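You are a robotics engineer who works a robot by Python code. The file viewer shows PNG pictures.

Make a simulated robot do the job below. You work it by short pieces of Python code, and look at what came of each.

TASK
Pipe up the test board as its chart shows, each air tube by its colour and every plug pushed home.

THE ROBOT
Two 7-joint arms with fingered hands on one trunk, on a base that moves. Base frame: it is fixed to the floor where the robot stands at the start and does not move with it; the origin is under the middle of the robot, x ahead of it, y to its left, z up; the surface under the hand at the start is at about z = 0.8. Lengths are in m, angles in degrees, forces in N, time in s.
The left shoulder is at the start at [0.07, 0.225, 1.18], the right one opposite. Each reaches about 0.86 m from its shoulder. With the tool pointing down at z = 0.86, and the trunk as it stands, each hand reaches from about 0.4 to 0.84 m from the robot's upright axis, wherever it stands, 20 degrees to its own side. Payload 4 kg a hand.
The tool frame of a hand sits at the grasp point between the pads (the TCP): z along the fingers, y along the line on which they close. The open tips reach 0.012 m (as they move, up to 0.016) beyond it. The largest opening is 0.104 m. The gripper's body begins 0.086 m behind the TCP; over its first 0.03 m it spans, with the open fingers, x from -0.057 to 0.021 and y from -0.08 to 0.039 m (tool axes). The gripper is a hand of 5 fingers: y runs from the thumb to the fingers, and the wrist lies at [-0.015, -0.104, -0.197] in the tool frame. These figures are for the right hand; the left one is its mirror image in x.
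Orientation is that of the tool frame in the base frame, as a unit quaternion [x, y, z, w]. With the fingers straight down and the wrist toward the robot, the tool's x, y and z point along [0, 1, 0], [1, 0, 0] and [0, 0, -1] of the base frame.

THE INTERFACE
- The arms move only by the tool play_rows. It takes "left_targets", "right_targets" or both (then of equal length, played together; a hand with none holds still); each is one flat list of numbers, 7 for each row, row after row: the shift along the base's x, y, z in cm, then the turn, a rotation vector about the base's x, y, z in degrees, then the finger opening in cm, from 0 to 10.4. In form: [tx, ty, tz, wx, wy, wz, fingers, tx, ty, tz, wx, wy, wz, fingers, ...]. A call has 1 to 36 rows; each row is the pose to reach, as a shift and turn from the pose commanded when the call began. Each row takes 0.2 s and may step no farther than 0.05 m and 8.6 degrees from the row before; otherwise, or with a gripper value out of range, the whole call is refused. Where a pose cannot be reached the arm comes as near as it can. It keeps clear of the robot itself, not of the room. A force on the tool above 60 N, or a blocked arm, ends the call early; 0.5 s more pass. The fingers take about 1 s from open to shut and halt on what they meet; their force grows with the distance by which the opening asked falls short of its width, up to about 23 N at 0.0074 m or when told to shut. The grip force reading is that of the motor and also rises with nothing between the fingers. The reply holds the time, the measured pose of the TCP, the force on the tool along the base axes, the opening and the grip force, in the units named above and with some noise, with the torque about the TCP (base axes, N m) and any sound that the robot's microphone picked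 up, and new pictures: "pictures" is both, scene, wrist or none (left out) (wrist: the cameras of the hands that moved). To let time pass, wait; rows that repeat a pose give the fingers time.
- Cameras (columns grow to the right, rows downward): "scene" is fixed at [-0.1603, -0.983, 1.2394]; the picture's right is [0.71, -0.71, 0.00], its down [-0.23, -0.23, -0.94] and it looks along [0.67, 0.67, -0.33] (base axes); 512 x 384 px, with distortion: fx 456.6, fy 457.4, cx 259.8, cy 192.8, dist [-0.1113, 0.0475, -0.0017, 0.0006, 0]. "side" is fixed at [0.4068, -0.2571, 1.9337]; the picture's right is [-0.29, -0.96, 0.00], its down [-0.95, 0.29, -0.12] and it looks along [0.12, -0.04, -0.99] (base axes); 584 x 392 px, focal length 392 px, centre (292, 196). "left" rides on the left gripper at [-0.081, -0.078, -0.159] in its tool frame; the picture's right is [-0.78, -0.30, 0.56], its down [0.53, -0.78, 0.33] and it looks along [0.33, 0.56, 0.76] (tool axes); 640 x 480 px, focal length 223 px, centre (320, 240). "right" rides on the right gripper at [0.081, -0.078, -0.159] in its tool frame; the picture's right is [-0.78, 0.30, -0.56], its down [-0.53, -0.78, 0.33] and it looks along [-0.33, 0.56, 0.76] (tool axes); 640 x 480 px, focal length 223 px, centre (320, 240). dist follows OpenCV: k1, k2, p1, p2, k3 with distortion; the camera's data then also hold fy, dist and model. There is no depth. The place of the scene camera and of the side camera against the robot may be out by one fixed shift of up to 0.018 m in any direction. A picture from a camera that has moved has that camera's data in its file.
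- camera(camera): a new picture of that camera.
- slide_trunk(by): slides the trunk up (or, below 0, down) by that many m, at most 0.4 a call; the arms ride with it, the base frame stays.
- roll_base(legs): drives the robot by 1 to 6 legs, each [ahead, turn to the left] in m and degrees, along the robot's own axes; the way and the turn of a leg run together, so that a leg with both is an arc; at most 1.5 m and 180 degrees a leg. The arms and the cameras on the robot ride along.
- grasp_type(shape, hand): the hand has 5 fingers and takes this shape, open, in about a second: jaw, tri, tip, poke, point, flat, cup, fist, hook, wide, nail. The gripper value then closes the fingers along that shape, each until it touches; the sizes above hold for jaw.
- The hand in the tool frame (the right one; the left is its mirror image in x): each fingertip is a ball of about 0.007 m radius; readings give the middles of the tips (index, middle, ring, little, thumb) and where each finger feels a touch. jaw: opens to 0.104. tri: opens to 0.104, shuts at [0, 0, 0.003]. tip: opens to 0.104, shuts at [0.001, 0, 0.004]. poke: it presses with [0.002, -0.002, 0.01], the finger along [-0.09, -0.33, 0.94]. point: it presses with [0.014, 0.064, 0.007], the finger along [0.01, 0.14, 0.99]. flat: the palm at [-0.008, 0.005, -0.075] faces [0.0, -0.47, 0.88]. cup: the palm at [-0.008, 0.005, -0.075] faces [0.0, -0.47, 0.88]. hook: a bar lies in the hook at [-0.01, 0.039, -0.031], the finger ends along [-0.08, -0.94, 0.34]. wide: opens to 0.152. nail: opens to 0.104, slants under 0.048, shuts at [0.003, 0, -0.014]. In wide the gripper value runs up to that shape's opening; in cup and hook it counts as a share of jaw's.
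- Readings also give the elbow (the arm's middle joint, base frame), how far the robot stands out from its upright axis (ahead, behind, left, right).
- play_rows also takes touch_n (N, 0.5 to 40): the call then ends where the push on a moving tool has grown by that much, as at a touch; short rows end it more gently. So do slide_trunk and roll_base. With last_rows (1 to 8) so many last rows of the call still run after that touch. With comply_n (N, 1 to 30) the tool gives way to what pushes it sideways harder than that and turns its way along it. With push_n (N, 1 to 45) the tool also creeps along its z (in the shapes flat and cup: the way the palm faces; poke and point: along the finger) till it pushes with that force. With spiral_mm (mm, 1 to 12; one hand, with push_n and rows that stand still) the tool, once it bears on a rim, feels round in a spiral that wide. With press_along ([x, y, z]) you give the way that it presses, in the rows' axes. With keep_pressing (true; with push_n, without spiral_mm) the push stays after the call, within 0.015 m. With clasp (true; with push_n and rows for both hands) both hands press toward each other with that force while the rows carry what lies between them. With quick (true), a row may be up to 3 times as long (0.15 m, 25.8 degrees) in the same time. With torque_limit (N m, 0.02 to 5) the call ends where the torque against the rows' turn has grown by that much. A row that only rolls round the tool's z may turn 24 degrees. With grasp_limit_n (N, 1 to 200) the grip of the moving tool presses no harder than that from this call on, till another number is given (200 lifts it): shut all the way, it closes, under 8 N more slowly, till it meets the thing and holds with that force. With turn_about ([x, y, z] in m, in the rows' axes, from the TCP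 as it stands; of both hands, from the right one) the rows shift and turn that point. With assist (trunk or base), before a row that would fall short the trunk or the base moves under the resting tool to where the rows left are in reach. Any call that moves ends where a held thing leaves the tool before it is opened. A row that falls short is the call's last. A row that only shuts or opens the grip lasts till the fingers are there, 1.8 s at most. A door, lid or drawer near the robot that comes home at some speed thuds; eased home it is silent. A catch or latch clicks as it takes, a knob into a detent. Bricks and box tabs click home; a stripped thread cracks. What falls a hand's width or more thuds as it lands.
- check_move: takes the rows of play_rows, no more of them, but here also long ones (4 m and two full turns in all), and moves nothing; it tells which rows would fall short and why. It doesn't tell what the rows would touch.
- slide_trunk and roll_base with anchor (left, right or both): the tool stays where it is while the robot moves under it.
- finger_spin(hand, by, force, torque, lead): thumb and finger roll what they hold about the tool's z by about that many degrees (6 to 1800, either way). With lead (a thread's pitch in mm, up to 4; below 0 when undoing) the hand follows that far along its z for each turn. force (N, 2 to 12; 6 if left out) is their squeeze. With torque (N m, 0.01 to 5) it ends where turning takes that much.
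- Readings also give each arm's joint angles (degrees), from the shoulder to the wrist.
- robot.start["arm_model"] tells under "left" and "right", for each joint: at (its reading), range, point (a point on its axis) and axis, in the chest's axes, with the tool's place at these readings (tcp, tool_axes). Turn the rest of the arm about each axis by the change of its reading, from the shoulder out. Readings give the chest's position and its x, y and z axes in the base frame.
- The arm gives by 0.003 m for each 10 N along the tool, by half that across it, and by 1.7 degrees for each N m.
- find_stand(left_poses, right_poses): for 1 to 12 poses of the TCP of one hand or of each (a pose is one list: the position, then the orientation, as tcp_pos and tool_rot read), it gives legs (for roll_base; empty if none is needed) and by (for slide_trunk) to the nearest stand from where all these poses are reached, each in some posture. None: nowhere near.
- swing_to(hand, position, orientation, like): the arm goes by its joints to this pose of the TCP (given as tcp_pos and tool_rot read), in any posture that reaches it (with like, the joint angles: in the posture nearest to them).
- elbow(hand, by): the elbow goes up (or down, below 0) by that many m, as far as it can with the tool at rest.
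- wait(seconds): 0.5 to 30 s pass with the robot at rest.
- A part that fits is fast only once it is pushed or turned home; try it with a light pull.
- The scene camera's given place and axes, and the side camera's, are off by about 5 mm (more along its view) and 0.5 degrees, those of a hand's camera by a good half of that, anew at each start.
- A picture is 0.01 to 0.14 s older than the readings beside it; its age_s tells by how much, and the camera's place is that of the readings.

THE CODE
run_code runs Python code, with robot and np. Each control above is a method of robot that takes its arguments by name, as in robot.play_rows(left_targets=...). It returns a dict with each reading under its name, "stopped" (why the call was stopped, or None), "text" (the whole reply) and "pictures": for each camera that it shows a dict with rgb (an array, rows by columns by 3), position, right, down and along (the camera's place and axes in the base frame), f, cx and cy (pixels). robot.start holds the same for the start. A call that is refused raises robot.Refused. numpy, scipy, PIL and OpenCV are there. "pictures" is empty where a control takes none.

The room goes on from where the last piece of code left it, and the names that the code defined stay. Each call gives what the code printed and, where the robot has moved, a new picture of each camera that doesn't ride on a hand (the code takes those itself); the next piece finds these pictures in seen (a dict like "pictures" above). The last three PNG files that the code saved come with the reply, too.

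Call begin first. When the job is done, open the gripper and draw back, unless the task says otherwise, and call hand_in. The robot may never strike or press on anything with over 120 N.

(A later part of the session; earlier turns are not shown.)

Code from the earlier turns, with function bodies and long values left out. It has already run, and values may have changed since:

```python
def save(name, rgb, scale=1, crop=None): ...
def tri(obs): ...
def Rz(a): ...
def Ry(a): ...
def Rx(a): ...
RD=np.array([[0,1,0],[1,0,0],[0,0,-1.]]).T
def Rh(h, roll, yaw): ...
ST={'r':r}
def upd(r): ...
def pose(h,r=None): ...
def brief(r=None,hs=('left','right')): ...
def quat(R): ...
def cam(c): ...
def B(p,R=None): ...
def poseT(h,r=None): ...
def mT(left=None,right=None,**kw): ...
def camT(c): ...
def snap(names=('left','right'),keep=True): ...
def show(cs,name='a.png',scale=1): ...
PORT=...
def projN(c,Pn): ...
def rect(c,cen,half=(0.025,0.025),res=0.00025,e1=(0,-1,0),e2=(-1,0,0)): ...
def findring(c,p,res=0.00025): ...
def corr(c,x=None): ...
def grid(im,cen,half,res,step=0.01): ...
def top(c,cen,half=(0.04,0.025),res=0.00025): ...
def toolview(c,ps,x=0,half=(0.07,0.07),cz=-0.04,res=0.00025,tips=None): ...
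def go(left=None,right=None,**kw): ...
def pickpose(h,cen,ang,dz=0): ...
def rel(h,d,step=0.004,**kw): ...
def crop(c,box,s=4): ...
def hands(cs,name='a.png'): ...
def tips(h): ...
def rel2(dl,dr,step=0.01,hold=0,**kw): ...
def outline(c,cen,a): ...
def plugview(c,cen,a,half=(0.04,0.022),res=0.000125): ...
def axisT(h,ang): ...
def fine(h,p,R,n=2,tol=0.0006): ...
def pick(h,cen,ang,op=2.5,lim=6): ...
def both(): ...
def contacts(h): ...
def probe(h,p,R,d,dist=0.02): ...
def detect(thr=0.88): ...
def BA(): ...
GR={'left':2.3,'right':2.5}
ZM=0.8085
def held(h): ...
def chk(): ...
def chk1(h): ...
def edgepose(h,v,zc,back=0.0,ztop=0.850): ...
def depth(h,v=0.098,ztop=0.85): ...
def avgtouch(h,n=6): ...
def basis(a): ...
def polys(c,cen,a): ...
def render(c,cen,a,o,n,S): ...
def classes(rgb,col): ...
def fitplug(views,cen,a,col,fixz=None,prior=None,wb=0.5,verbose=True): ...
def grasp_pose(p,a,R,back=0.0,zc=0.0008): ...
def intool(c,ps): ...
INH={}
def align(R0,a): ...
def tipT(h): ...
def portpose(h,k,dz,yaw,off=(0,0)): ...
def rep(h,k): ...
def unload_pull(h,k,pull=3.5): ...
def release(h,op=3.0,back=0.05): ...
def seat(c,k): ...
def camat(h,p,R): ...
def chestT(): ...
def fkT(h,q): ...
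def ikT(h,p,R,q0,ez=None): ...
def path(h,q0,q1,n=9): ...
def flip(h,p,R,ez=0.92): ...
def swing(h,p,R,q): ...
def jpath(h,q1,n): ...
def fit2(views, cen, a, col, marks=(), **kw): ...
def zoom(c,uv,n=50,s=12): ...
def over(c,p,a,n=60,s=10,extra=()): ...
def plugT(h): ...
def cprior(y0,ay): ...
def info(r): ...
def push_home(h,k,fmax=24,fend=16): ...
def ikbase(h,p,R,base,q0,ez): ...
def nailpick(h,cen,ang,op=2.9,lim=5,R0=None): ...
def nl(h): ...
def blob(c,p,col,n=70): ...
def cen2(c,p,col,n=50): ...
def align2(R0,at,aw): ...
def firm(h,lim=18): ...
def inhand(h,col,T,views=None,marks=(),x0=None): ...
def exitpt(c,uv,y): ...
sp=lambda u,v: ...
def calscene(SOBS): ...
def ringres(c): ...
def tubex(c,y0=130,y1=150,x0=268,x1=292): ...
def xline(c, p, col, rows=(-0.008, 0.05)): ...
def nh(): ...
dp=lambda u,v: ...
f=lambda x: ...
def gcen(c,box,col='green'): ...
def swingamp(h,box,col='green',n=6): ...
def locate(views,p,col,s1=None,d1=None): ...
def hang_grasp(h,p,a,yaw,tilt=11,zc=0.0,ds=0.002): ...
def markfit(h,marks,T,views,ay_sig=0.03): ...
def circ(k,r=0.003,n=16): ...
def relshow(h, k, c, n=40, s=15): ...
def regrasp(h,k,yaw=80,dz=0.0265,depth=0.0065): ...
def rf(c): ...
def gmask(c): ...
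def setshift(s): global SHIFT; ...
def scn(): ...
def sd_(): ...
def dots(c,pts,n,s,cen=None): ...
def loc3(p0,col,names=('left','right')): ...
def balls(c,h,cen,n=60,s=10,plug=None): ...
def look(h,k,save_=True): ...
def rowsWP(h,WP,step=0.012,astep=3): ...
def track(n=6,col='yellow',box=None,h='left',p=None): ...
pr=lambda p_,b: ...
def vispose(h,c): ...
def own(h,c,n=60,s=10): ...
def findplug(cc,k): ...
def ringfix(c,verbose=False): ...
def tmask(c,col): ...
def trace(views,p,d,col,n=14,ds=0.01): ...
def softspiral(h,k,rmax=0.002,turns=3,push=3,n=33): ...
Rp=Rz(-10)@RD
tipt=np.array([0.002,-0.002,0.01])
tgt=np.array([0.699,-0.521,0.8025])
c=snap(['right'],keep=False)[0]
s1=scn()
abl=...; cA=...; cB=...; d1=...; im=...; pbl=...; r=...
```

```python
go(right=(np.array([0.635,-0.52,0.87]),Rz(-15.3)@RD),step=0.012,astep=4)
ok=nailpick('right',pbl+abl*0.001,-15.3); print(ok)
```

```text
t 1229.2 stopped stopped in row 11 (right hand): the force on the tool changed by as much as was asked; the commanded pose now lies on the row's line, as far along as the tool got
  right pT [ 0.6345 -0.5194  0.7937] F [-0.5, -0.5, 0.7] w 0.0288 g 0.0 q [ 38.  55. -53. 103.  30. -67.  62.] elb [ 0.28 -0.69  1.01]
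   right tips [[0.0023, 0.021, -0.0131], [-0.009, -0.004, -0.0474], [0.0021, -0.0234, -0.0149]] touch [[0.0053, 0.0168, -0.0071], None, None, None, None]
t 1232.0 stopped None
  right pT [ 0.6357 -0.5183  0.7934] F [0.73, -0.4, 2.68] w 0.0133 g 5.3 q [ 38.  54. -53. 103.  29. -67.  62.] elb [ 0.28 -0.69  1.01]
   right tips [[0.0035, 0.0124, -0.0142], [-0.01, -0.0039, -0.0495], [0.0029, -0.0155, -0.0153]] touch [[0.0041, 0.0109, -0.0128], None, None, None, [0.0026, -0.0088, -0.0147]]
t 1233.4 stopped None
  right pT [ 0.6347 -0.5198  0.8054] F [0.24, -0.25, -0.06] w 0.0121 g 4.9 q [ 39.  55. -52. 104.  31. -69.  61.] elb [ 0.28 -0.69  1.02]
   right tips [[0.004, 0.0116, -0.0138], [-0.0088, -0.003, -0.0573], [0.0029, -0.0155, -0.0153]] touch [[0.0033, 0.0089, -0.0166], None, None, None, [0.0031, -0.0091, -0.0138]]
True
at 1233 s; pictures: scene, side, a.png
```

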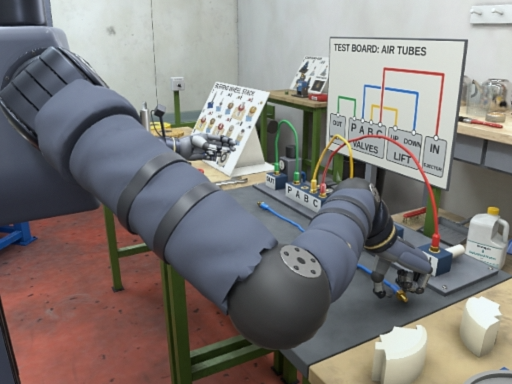

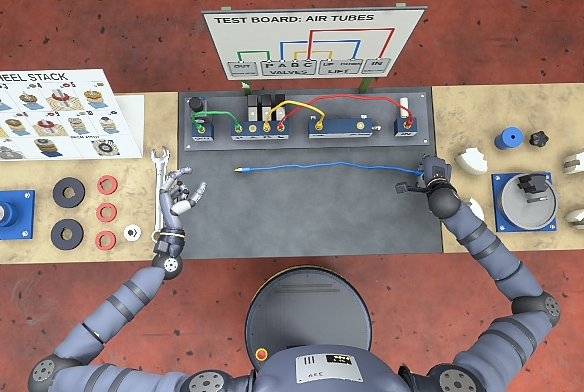

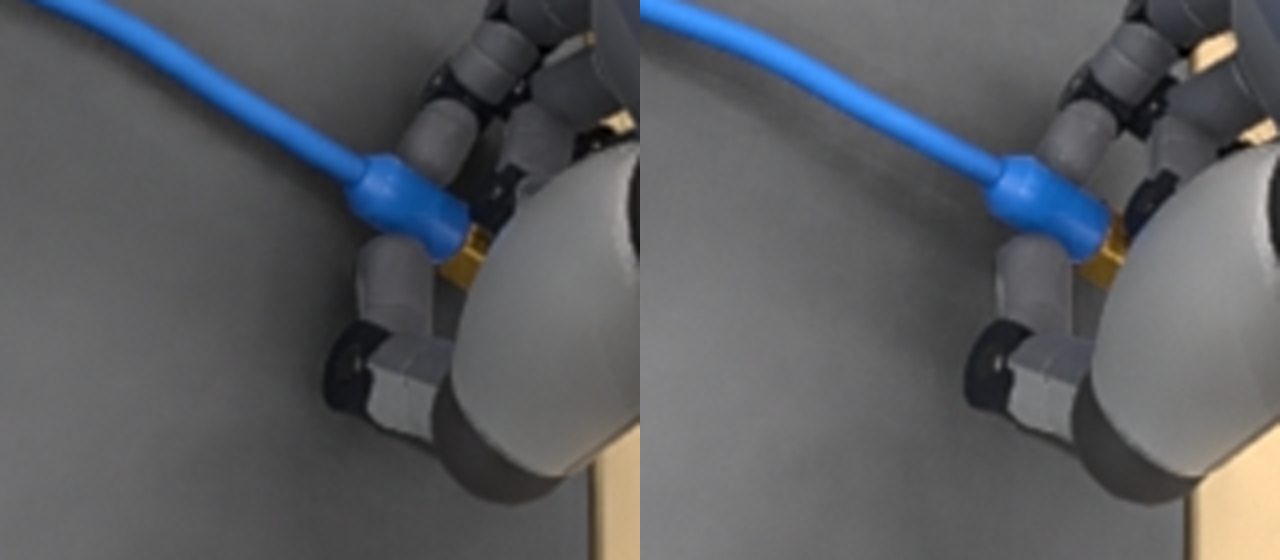

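```python
rel('right',[0,0,0],hold=3,grasp_limit_n=8); tips('right')
WP=[([0.625,-0.48,0.93],Rz(-8)@Rx(-4)@Ry(-8)@RD),([0.615,-0.38,1.07],Rx(-6)@Ry(-22)@RD),([0.612,-0.23,1.19],Rx(-8)@Ry(-36)@RD),([0.612,-0.11,1.25],Rx(-10)@Ry(-45)@RD)]
for p,R in WP:
    go(right=(np.array(p),R),step=0.009,astep=2.5); chk1('right')
brief(hs=['right']); tips('right')
cs=snap(['left','right'],keep=False); show(cs,'h.png')
```

```text
right tips [[0.004, 0.0116, -0.0138], [-0.0091, -0.0032, -0.0583], [0.0018, -0.015, -0.0154]] touch [[0.0032, 0.0066, -0.015], None, None, None, [0.0024, -0.0082, -0.0134]]
t 1250.9 stopped None
  right pT [ 0.6111 -0.1114  1.251 ] F [-0.5, -0.1, -0.1] w 0.0106 g 8.0 q [ 112.    1.  -82.  103.   31. -106.   79.] elb [ 0.45 -0.42  1.3 ]
   right tips [[0.0029, 0.0111, -0.0134], [-0.0091, -0.0032, -0.0583], [0.0028, -0.0143, -0.0147]] touch [[0.0024, 0.0071, -0.0153], None, None, None, [0.0033, -0.0085, -0.0147]]
at 1251 s; pictures: scene, side, h.png
```

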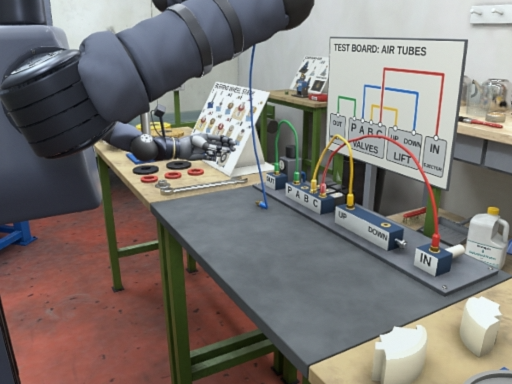

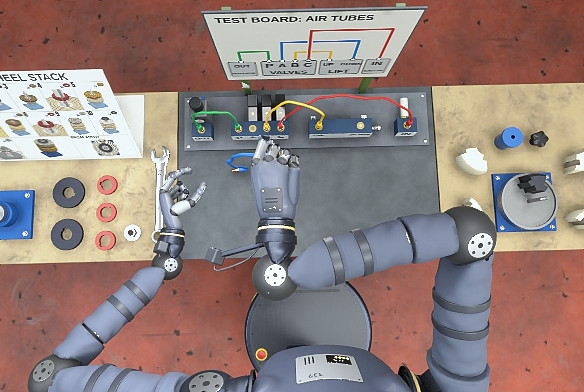

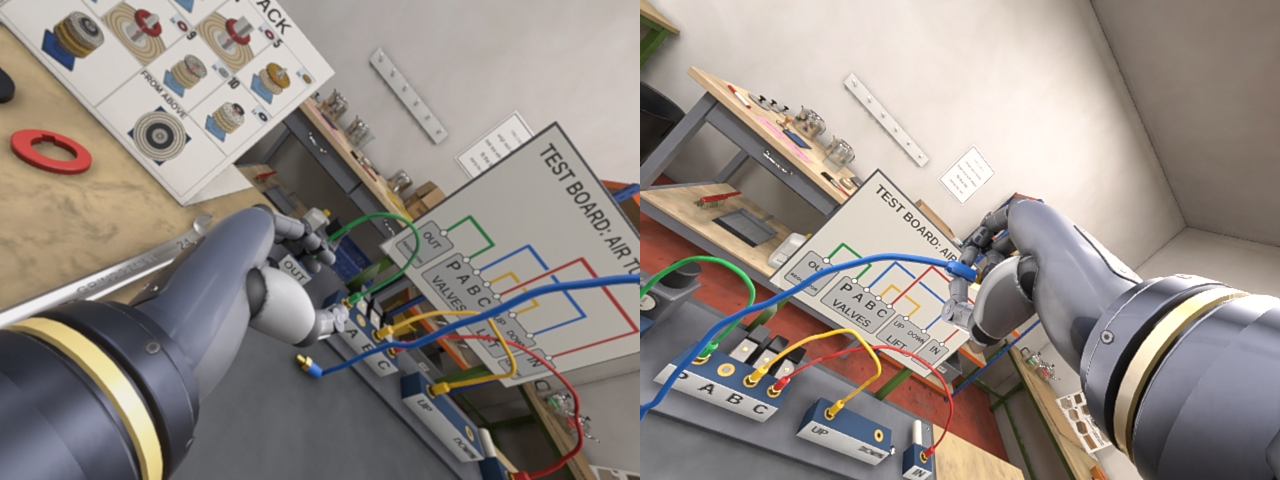

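```python
Rtop=Rx(-10)@Ry(-48)@RD
go(right=(np.array([0.62,-0.10,1.29]),Rtop),step=0.003,astep=1); chk1('right'); upd(robot.wait(seconds=1.5))
c1=snap(['left'],keep=False)[0]
go(right=(np.array([0.62,-0.095,1.32]),Rtop),step=0.002,astep=1); chk1('right'); upd(robot.wait(seconds=1.5))
c2=snap(['left'],keep=False)[0]
go(right=(np.array([0.62,-0.095,1.37]),Rtop),step=0.003,astep=1); chk1('right'); upd(robot.wait(seconds=3))
c3=snap(['left'],keep=False)[0]; s1=scn()
save('o.png',np.hstack([crop(c,(260,260,460,460),3) for c in (c1,c2,c3)])); tips('right'); save('a.png',zoom(s1,(255,175),60,10)[0])
```

```text
right tips [[0.0025, 0.0111, -0.0137], [-0.0091, -0.0032, -0.0583], [0.0031, -0.0136, -0.0145]] touch [[0.0036, 0.007, -0.0139], None, None, None, [0.0027, -0.0092, -0.0148]]
at 1268 s; pictures: scene, side, o.png, a.png
```

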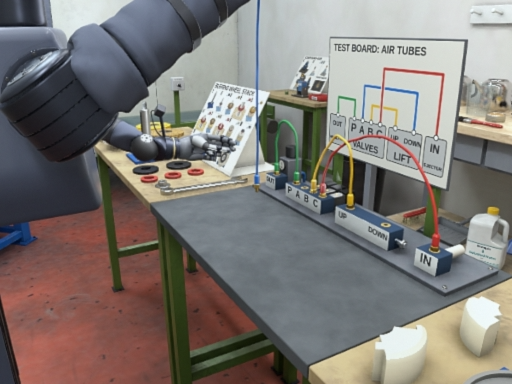

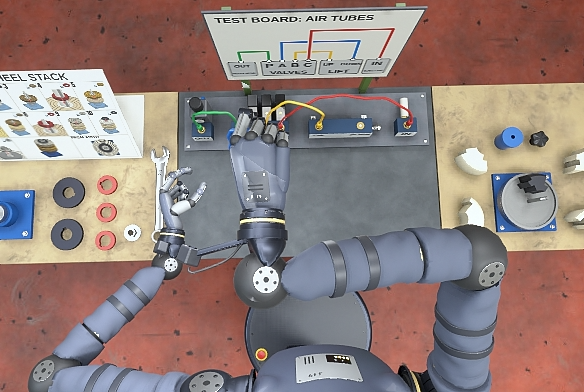

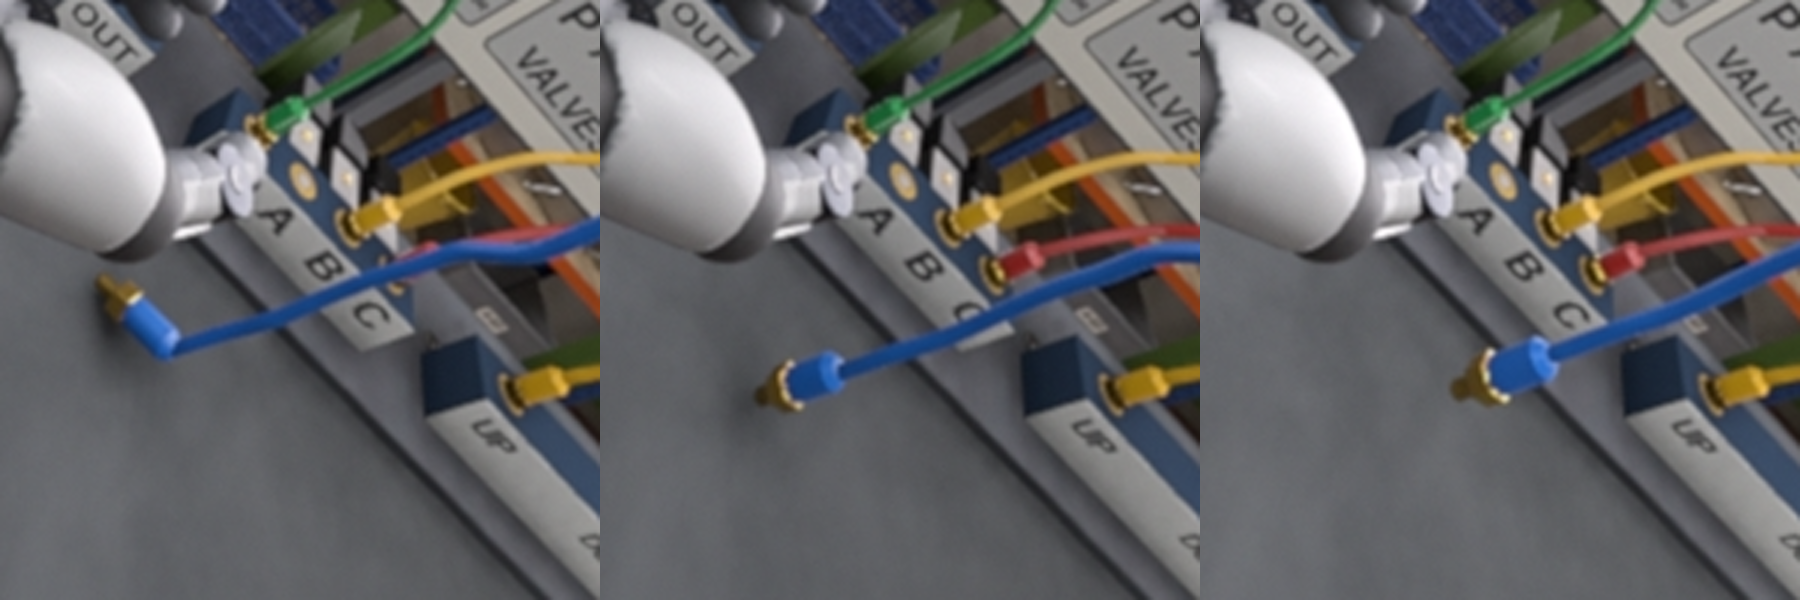

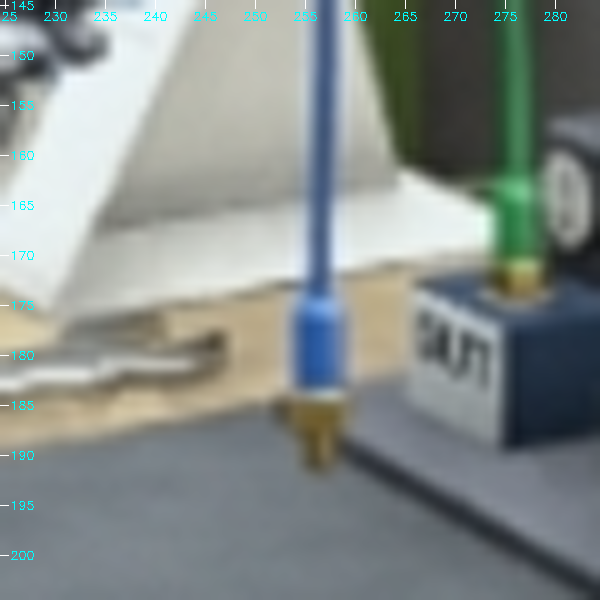

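```python
p0,res=tri([(rf(c3),366.5,382.3),(corr(s1),256.5,179.5)]); print(p0,res)
rel('right',[0,0,0.015],step=0.002,hold=1); chk1('right'); p0=p0+[0,0,0.015]
GR['left']=3.2
go(left=(p0+[-0.03,0.10,0.01],Rh('left',82,35)),step=0.015,astep=3,hold=1); brief(hs=['left']); upd(robot.wait(seconds=2))
print(track(p=p0,col='blue'))
VA=rf(snap(['left'],keep=False)[0])
Rg=Rh('left',83,72)
go(left=(p0-Rg[:,2]*0.06+[0,0.012,0],Rg),step=0.012,astep=3,hold=1); brief(hs=['left'])
VB=rf(snap(['left'],keep=False)[0]); s1=scn()
pg,ag,im=fitplug([VA,VB,s1],p0,[0,0,-1],'blue',wb=0.8,prior=pr); pg=pg+ag*0.0007; print(pg,ag)
save('o.png',np.hstack([over(VA,pg,ag,n=50,s=10),over(VB,pg,ag,n=50,s=10),over(s1,pg,ag,n=25,s=20)]))
```

```text
[ 0.6353 -0.0247  0.89  ] [array([-0.1,  0.1]), array([ 0., -0.])]
t 1270.8 stopped None
  left pT [0.6075 0.0759 0.915 ] F [1.0, -0.4, 0.5] w 0.031 g 0.1 q [ 18.  77. -57. 114. 110.  31.  42.] elb [0.19 0.34 1.08]
[[-0.02, 0.0], [0.02, -0.01], [-0.01, -0.02], [0.02, 0.01], [-0.02, 0.02], [0.0, -0.01]]
t 1279.0 stopped None
  left pT [0.5773 0.0074 0.9121] F [0.9, 0.5, 1.2] w 0.031 g 0.1 q [ 16.  46. -62. 126. 130.  87.  -4.] elb [0.23 0.25 0.94]
[ 0.6359 -0.0253  0.9044] [ 0.0044 -0.0167 -0.9999]
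at 1279 s; pictures: scene, side, o.png
```

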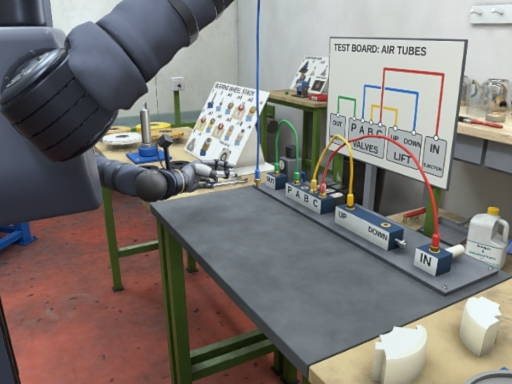

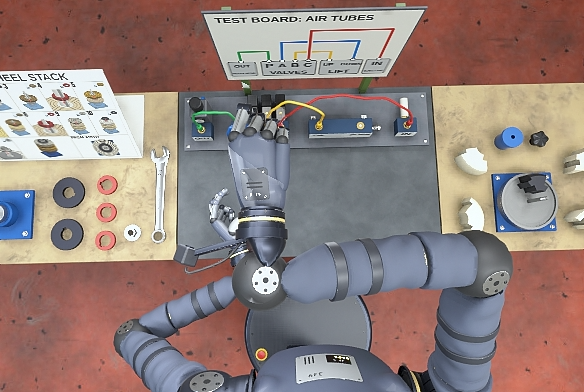

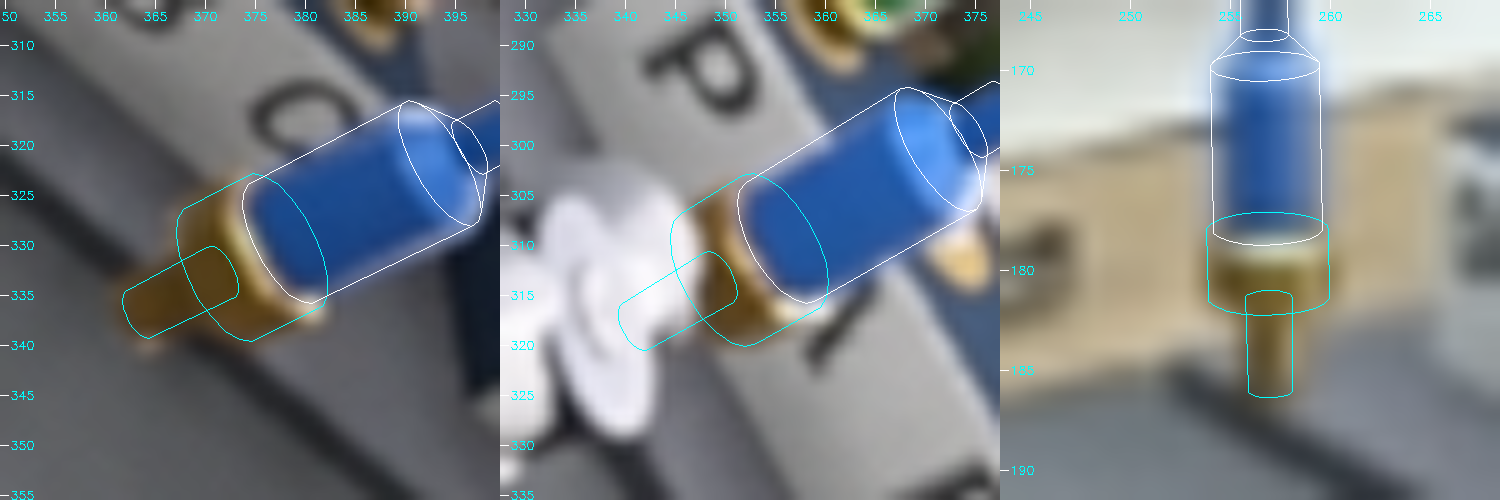

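```python
ag=np.array([0,0,-1.]); pg=pg-[0,0,0.0005]
hang_grasp('left',pg,ag,72,tilt=6,zc=0.0022,ds=0.0012); brief(hs=['left'])
c=snap(['left'],keep=False)[0]; s1=scn(); pv,Rv,V=vispose('left',c); print('vis in hand',Rv.T@(pg-pv))
INH['left']=(np.array([-0.0010,-0.0009,0.0032]),np.array([0.997,0.0,0.075]))
save('o.png',np.hstack([own('left',c),balls(s1,'left',pg,n=30,s=20,plug=(pg,ag))]))
```

```text
1 (array([-0.0006,  0.0006,  0.0027]), array([0.9947, 0.0011, 0.1028]))
t 1282.8 stopped None
  left pT [ 0.6331 -0.025   0.9036] F [-0.21, 0.09, -0.07] w 0.031 g 0.1 q [ 21.  37. -61. 115. 131.  83.  -6.] elb [0.26 0.21 0.91]
vis in hand [-0.0013  0.0014  0.0017]
at 1283 s; pictures: scene, side, o.png
```

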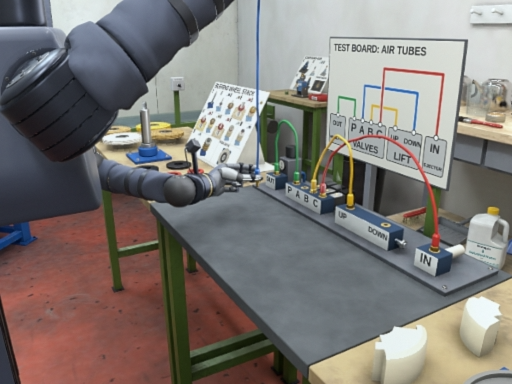

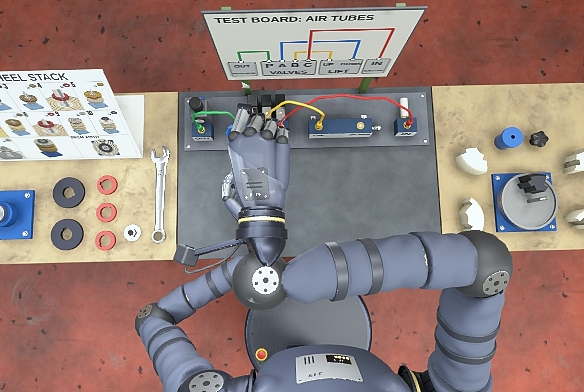

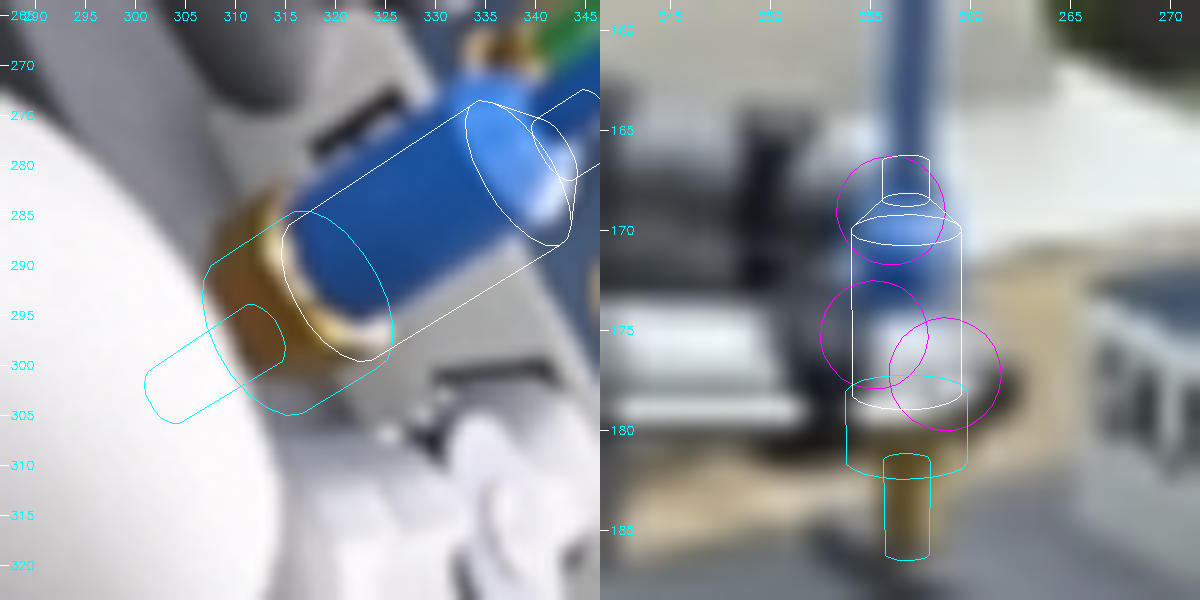

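```python
rel('left',[0.0003,0.0015,0],hold=2)
rel('left',[0,0,0],hold=2,g=0.0,grasp_limit_n=5); tips('left'); T=avgtouch('left',6); print(T)
if T is not None and np.all(np.abs(T[:,2]-0.0036)<0.0014) and T[0,0]<-0.0075:
    rel('left',[0,0,0],hold=3,grasp_limit_n=10); rel('left',[0,0,0],hold=3,grasp_limit_n=15); print(avgtouch('left',4)); chk()
c2=snap(['left'],keep=False)[0]; s1=scn()
save('o.png',np.hstack([own('left',c2),balls(s1,'left',pg,n=30,s=20,plug=plugT('left'))]))
```

```text
left tips [[-0.0091, 0.0122, 0.0052], [0.009, 0.0126, 0.0042], [0.0003, -0.0143, 0.0025]] touch [[-0.0085, 0.0073, 0.0041], [0.0094, 0.0069, 0.004], None, None, [0.0001, -0.008, 0.0037]]
[[-0.0089  0.0073  0.0038]
 [ 0.0092  0.007   0.0041]
 [ 0.0001 -0.008   0.003 ]]
[[-0.0079  0.0069  0.0036]
 [ 0.0092  0.0071  0.0043]
 [-0.0006 -0.0081  0.0031]]
at 1292 s; pictures: scene, side, o.png
```

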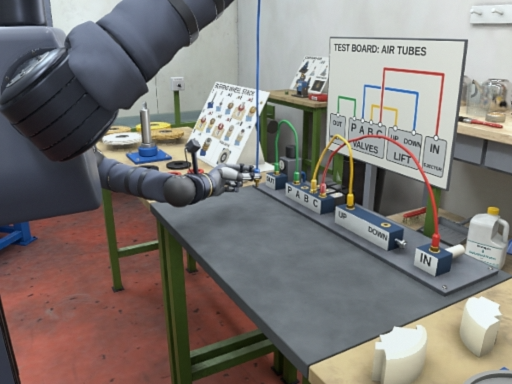

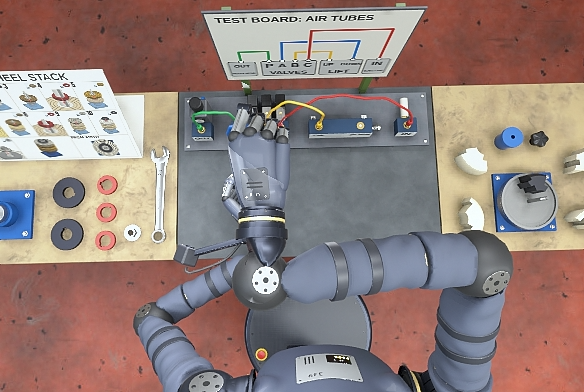

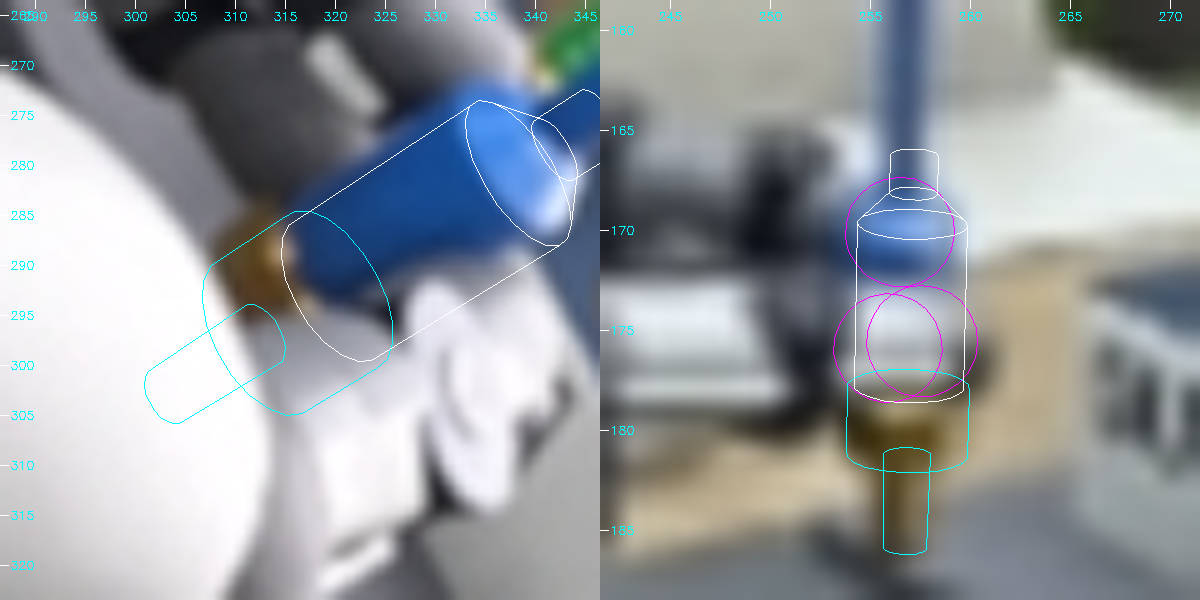

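```python
INH['left']=(np.array([-0.0014,0.0002,0.003]),np.array([0.997,0.0,0.075]))
go(right=(np.array([0.63,-0.21,1.29]),Rx(0)@Ry(-38)@RD),step=0.01,astep=2.5); chk()
go(right=(np.array([0.645,-0.29,1.17]),Rz(-10)@Rx(22)@Ry(-22)@RD),left=(np.array([0.66,-0.03,0.915]),Rh('left',83,80)),step=0.009,astep=2.5); chk()
go(right=(np.array([0.665,-0.33,1.03]),Rh('right',50,30)),left=(np.array([0.68,-0.035,0.915]),Rh('left',84,88)),step=0.008,astep=2.5); chk()
both(); cs=snap(['left','right'],keep=False); show(cs,'h.png')
```

```text
t 1304.0 stopped None
  left pT [ 0.6776 -0.0344  0.9144] F [-0.4, -0.6, -0.2] w 0.0086 g 15.6 q [ 28.  22. -58. 101. 129.  95. -11.] elb [0.31 0.13 0.9 ]
  right pT [ 0.6642 -0.3276  1.0295] F [-0.2, 0.1, 0.1] w 0.01 g 7.8 q [ 66.  53. -66. 122.  34. -63. 119.] elb [ 0.35 -0.68  1.09]
   left tips [[-0.0087, 0.0108, 0.0039], [0.0083, 0.0126, 0.0039], [-0.0001, -0.013, 0.0023]] touch [[-0.0088, 0.0067, 0.004], [0.0084, 0.0069, 0.0039], None, None, [-0.0002, -0.0082, 0.0035]]
   right tips [[0.0025, 0.0111, -0.0137], [-0.0091, -0.0032, -0.0583], [0.0032, -0.0137, -0.0144]] touch [[0.0029, 0.0068, -0.015], None, None, None, [0.0036, -0.009, -0.0137]]
at 1304 s; pictures: scene, side, h.png
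```

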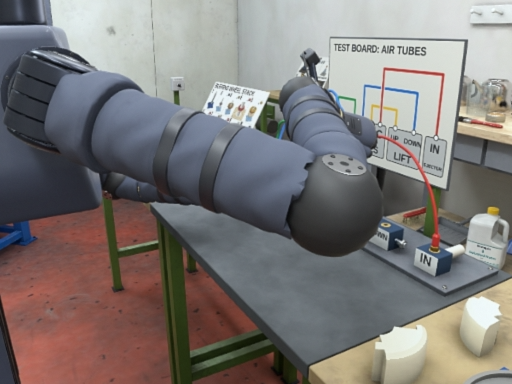

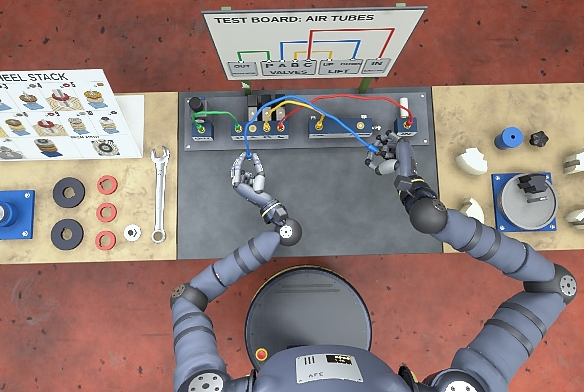

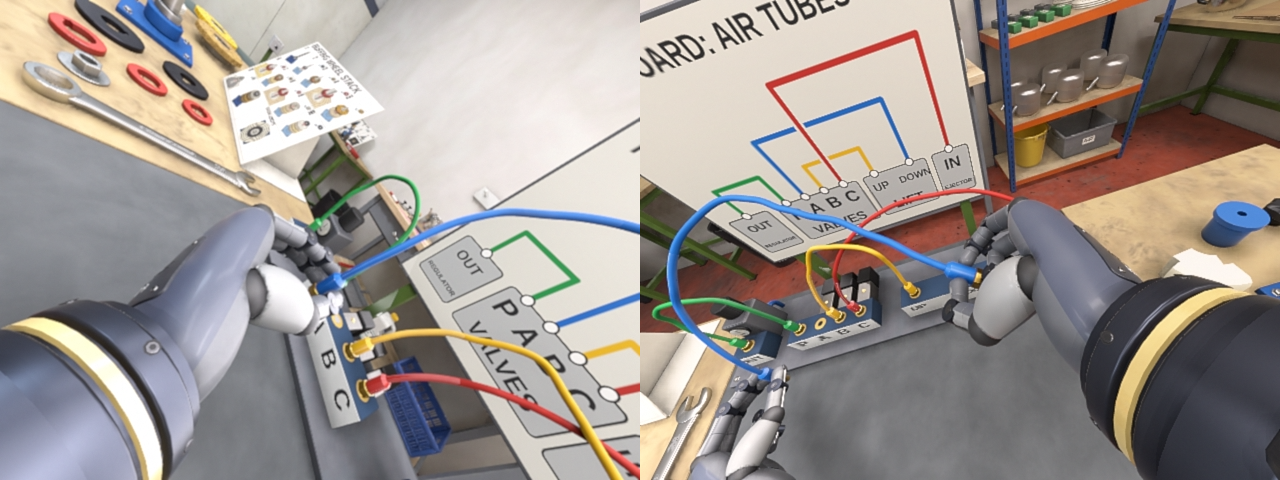

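```python
upd(robot.elbow(hand='left',by=0.03)); chk()
pl,Rl=portpose('left','A',0.03,92)
go(right=(np.array([0.675,-0.315,0.905]),Rh('right',72,35)),left=(pl+[-0.05,0,0.0],Rl),step=0.007,astep=2); chk()
go(left=(pl,Rl),step=0.004,hold=2); both(); chk(); rep('left','A')
look('left','A'); show(ST['V'],'h.png'); d1=sd_(); save('a.png',dots(d1,[PORT['A']],80,8))
```

```text
t 1312.1 stopped None
  left pT [ 0.7715 -0.0412  0.9128] F [-0.09, -0.09, 0.01] w 0.008 g 14.9 q [ 41.  14. -61.  77. 135.  91.  -2.] elb [0.37 0.08 0.93]
  right pT [ 0.6746 -0.3167  0.904 ] F [-0.21, 0.2, -0.33] w 0.0096 g 8.3 q [ 32.  46. -58. 111. -18. -38. 152.] elb [ 0.28 -0.65  0.97]
   left tips [[-0.0095, 0.0108, 0.0043], [0.0083, 0.0119, 0.005], [0.0007, -0.0126, 0.0042]] touch [[-0.0089, 0.0061, 0.0041], [0.0082, 0.0076, 0.0044], None, None, [-0.0003, -0.0075, 0.0029]]
   right tips [[0.0025, 0.0111, -0.0137], [-0.0091, -0.0032, -0.0583], [0.0037, -0.0132, -0.0154]] touch [[0.0029, 0.0066, -0.0145], None, None, None, [0.0025, -0.0086, -0.0144]]
left A tip-port mm [-0.3 -0.9 31.4] axis [-0.005  0.001 -1.   ] F [-0.1 -0.1  0. ] w 0.008 g 14.9 | None []
{} {}
 vis tip-port [ 1.6 -2.2 28.9]  read [-0.3 -0.9 31.4]
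 J [array([ 0.17, -0.57]), array([-0.42,  0.3 ]), array([-0.55, -0.22])] port px [188.1 345.6] tip px [172.8 337.4]
at 1312 s; pictures: scene, side, o.png, h.png, a.png
```

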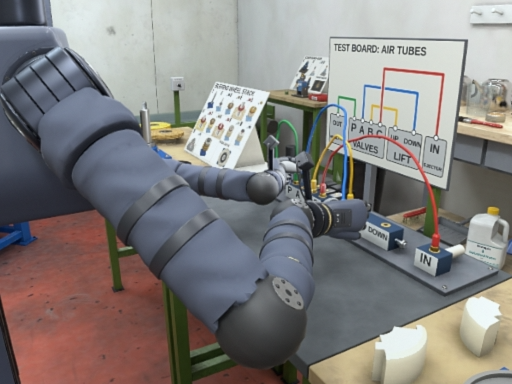

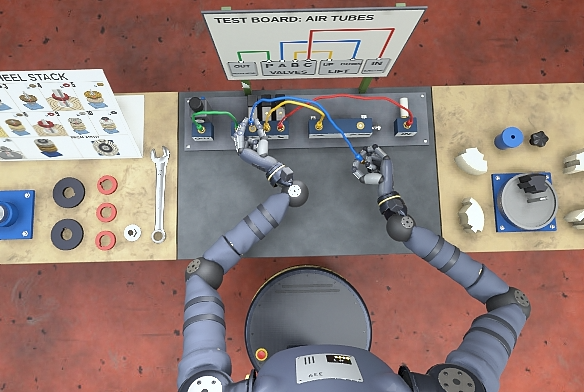

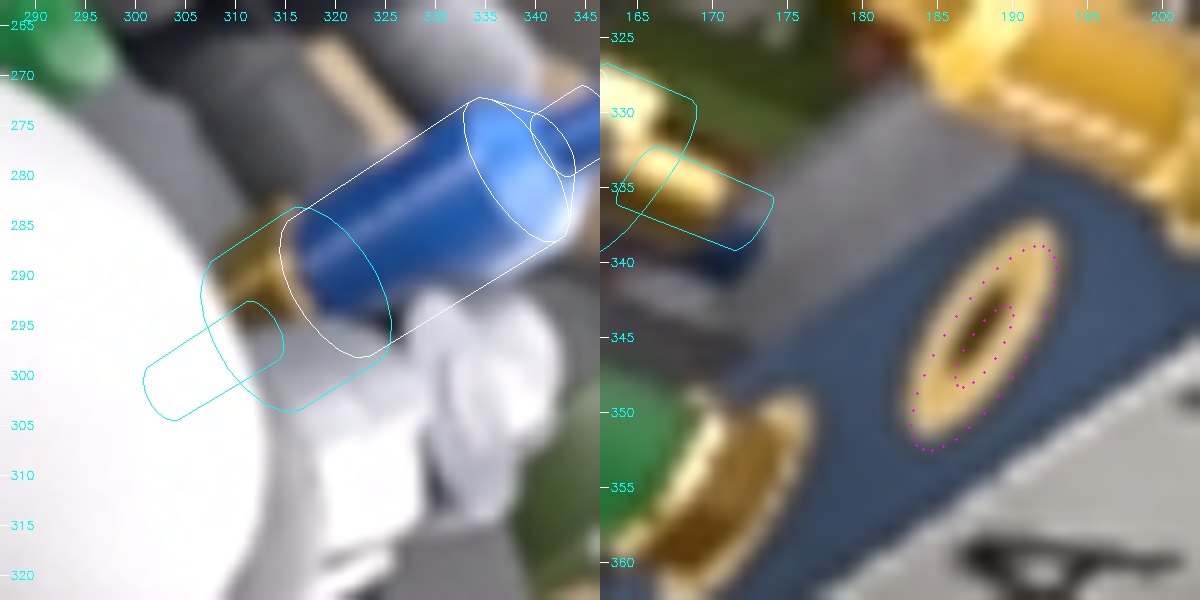

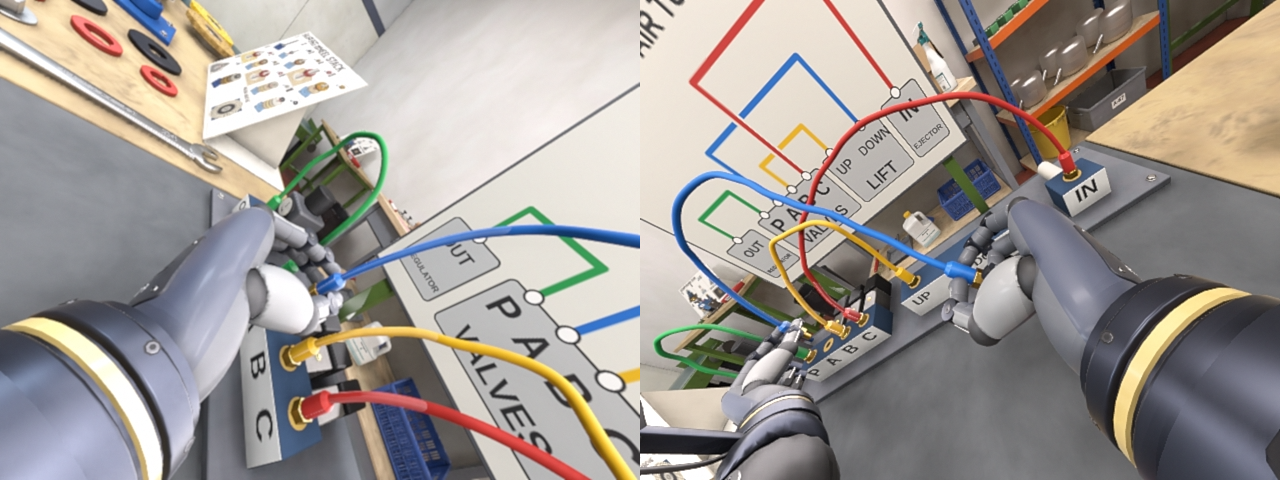

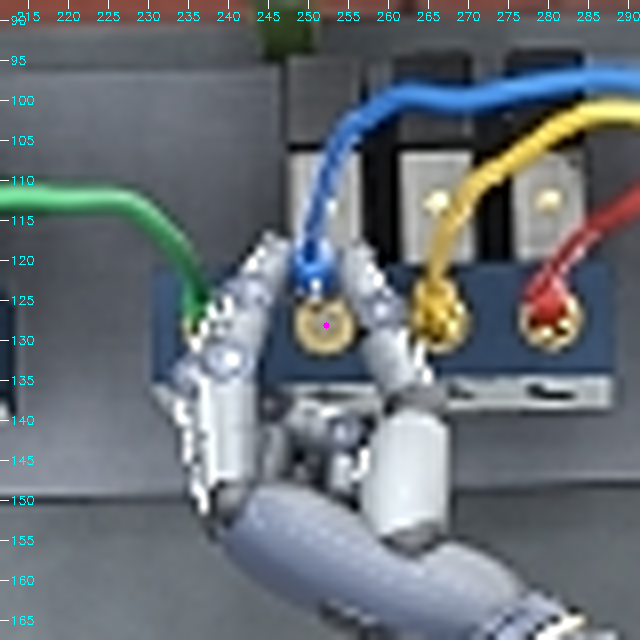

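```python
r=rel('left',[-0.0008,0.0013,-0.004],step=0.002)
r=rel('left',[0,0,-0.0225],step=0.003,touch_n=2.5); r=upd(robot.wait(seconds=0.5)) if not r['stopped'] else r; rep('left','A'); tips('left')
look('left','A'); d1=sd_(); save('a.png',dots(d1,[PORT['A']],60,10))
```

```text
left A tip-port mm [0.1 0.1 4.5] axis [ 0.003  0.003 -1.   ] F [-0.1  0.3 -0.6] w 0.0087 g 14.4 | None []
   left tips [[-0.0083, 0.0106, 0.0047], [0.0083, 0.0119, 0.005], [0.0007, -0.0126, 0.0042]] touch [[-0.0076, 0.0074, 0.0034], [0.0095, 0.0068, 0.0032], None, None, [0.0, -0.0084, 0.0032]]
{} {}
 vis tip-port [-0.2 -0.6  1.9]  read [0.1 0.1 4.5]
 J [array([ 0.17, -0.57]), array([-0.42,  0.3 ]), array([-0.55, -0.22])] port px [188.2 345.6] tip px [187.3 345.1]
at 1316 s; pictures: scene, side, o.png, a.png
```

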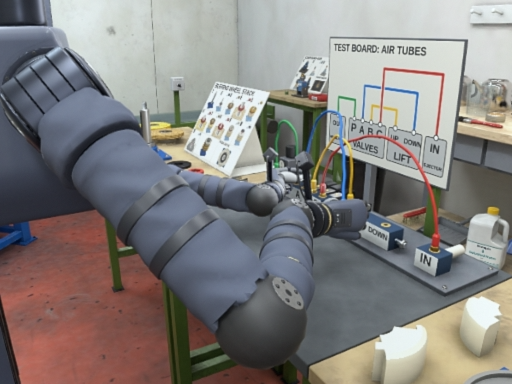

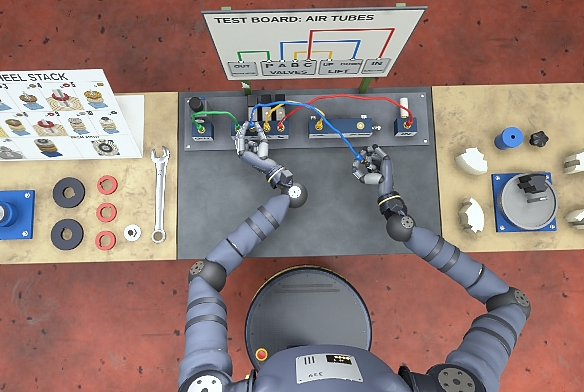

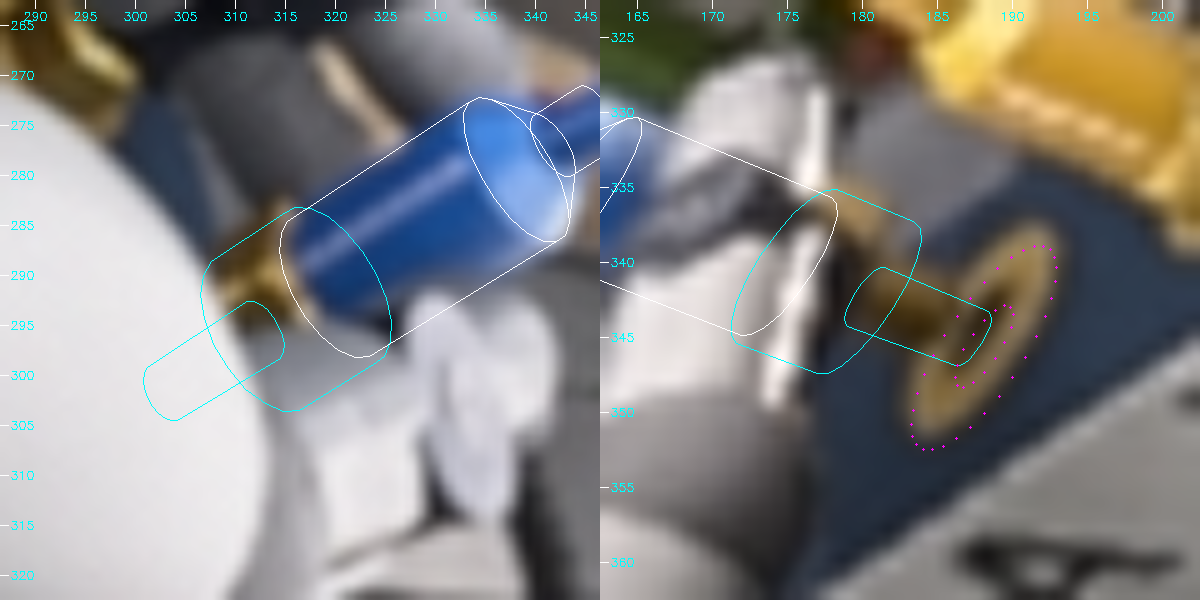

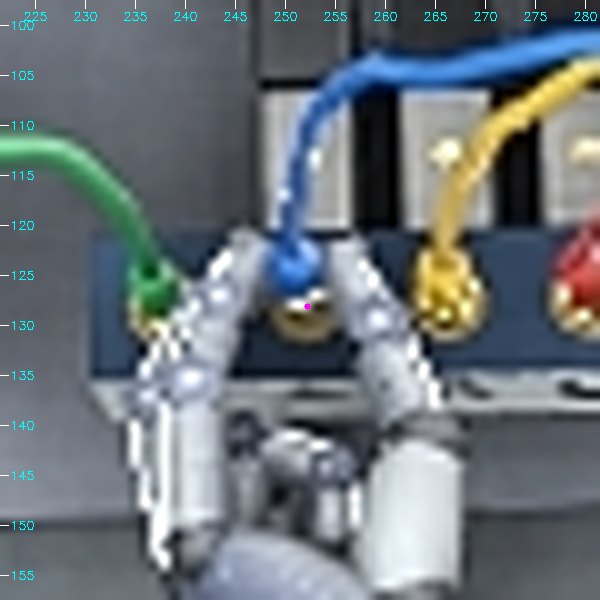

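```python
rows=[0,0,0,0,0,1.5,GR['left'],0,0,0,0,0,3.0,GR['left']]+[0,0,0,0,0,3.0,GR['left']]*2
r=upd(robot.play_rows(left_targets=[float(x) for x in rows],pictures='none')); rep('left','A'); i1=look('left','A')
save('o.png',i1); d1=sd_(); save('a.png',dots(d1,[PORT['A']],60,10))
```

```text
left A tip-port mm [ 0.1 -0.2  5.1] axis [ 0.003  0.005 -1.   ] F [-0.1  0.6 -0.3] w 0.0087 g 15.2 | None []
{'P': array([-0.2,  0.7])} {}
 vis tip-port [-0.8 -0.9  2.6]  read [ 0.1 -0.2  5.1]
 J [array([ 0.17, -0.57]), array([-0.42,  0.3 ]), array([-0.55, -0.22])] port px [188.1 345.7] tip px [186.8 345.3]
at 1317 s; pictures: scene, side, o.png, a.png
```

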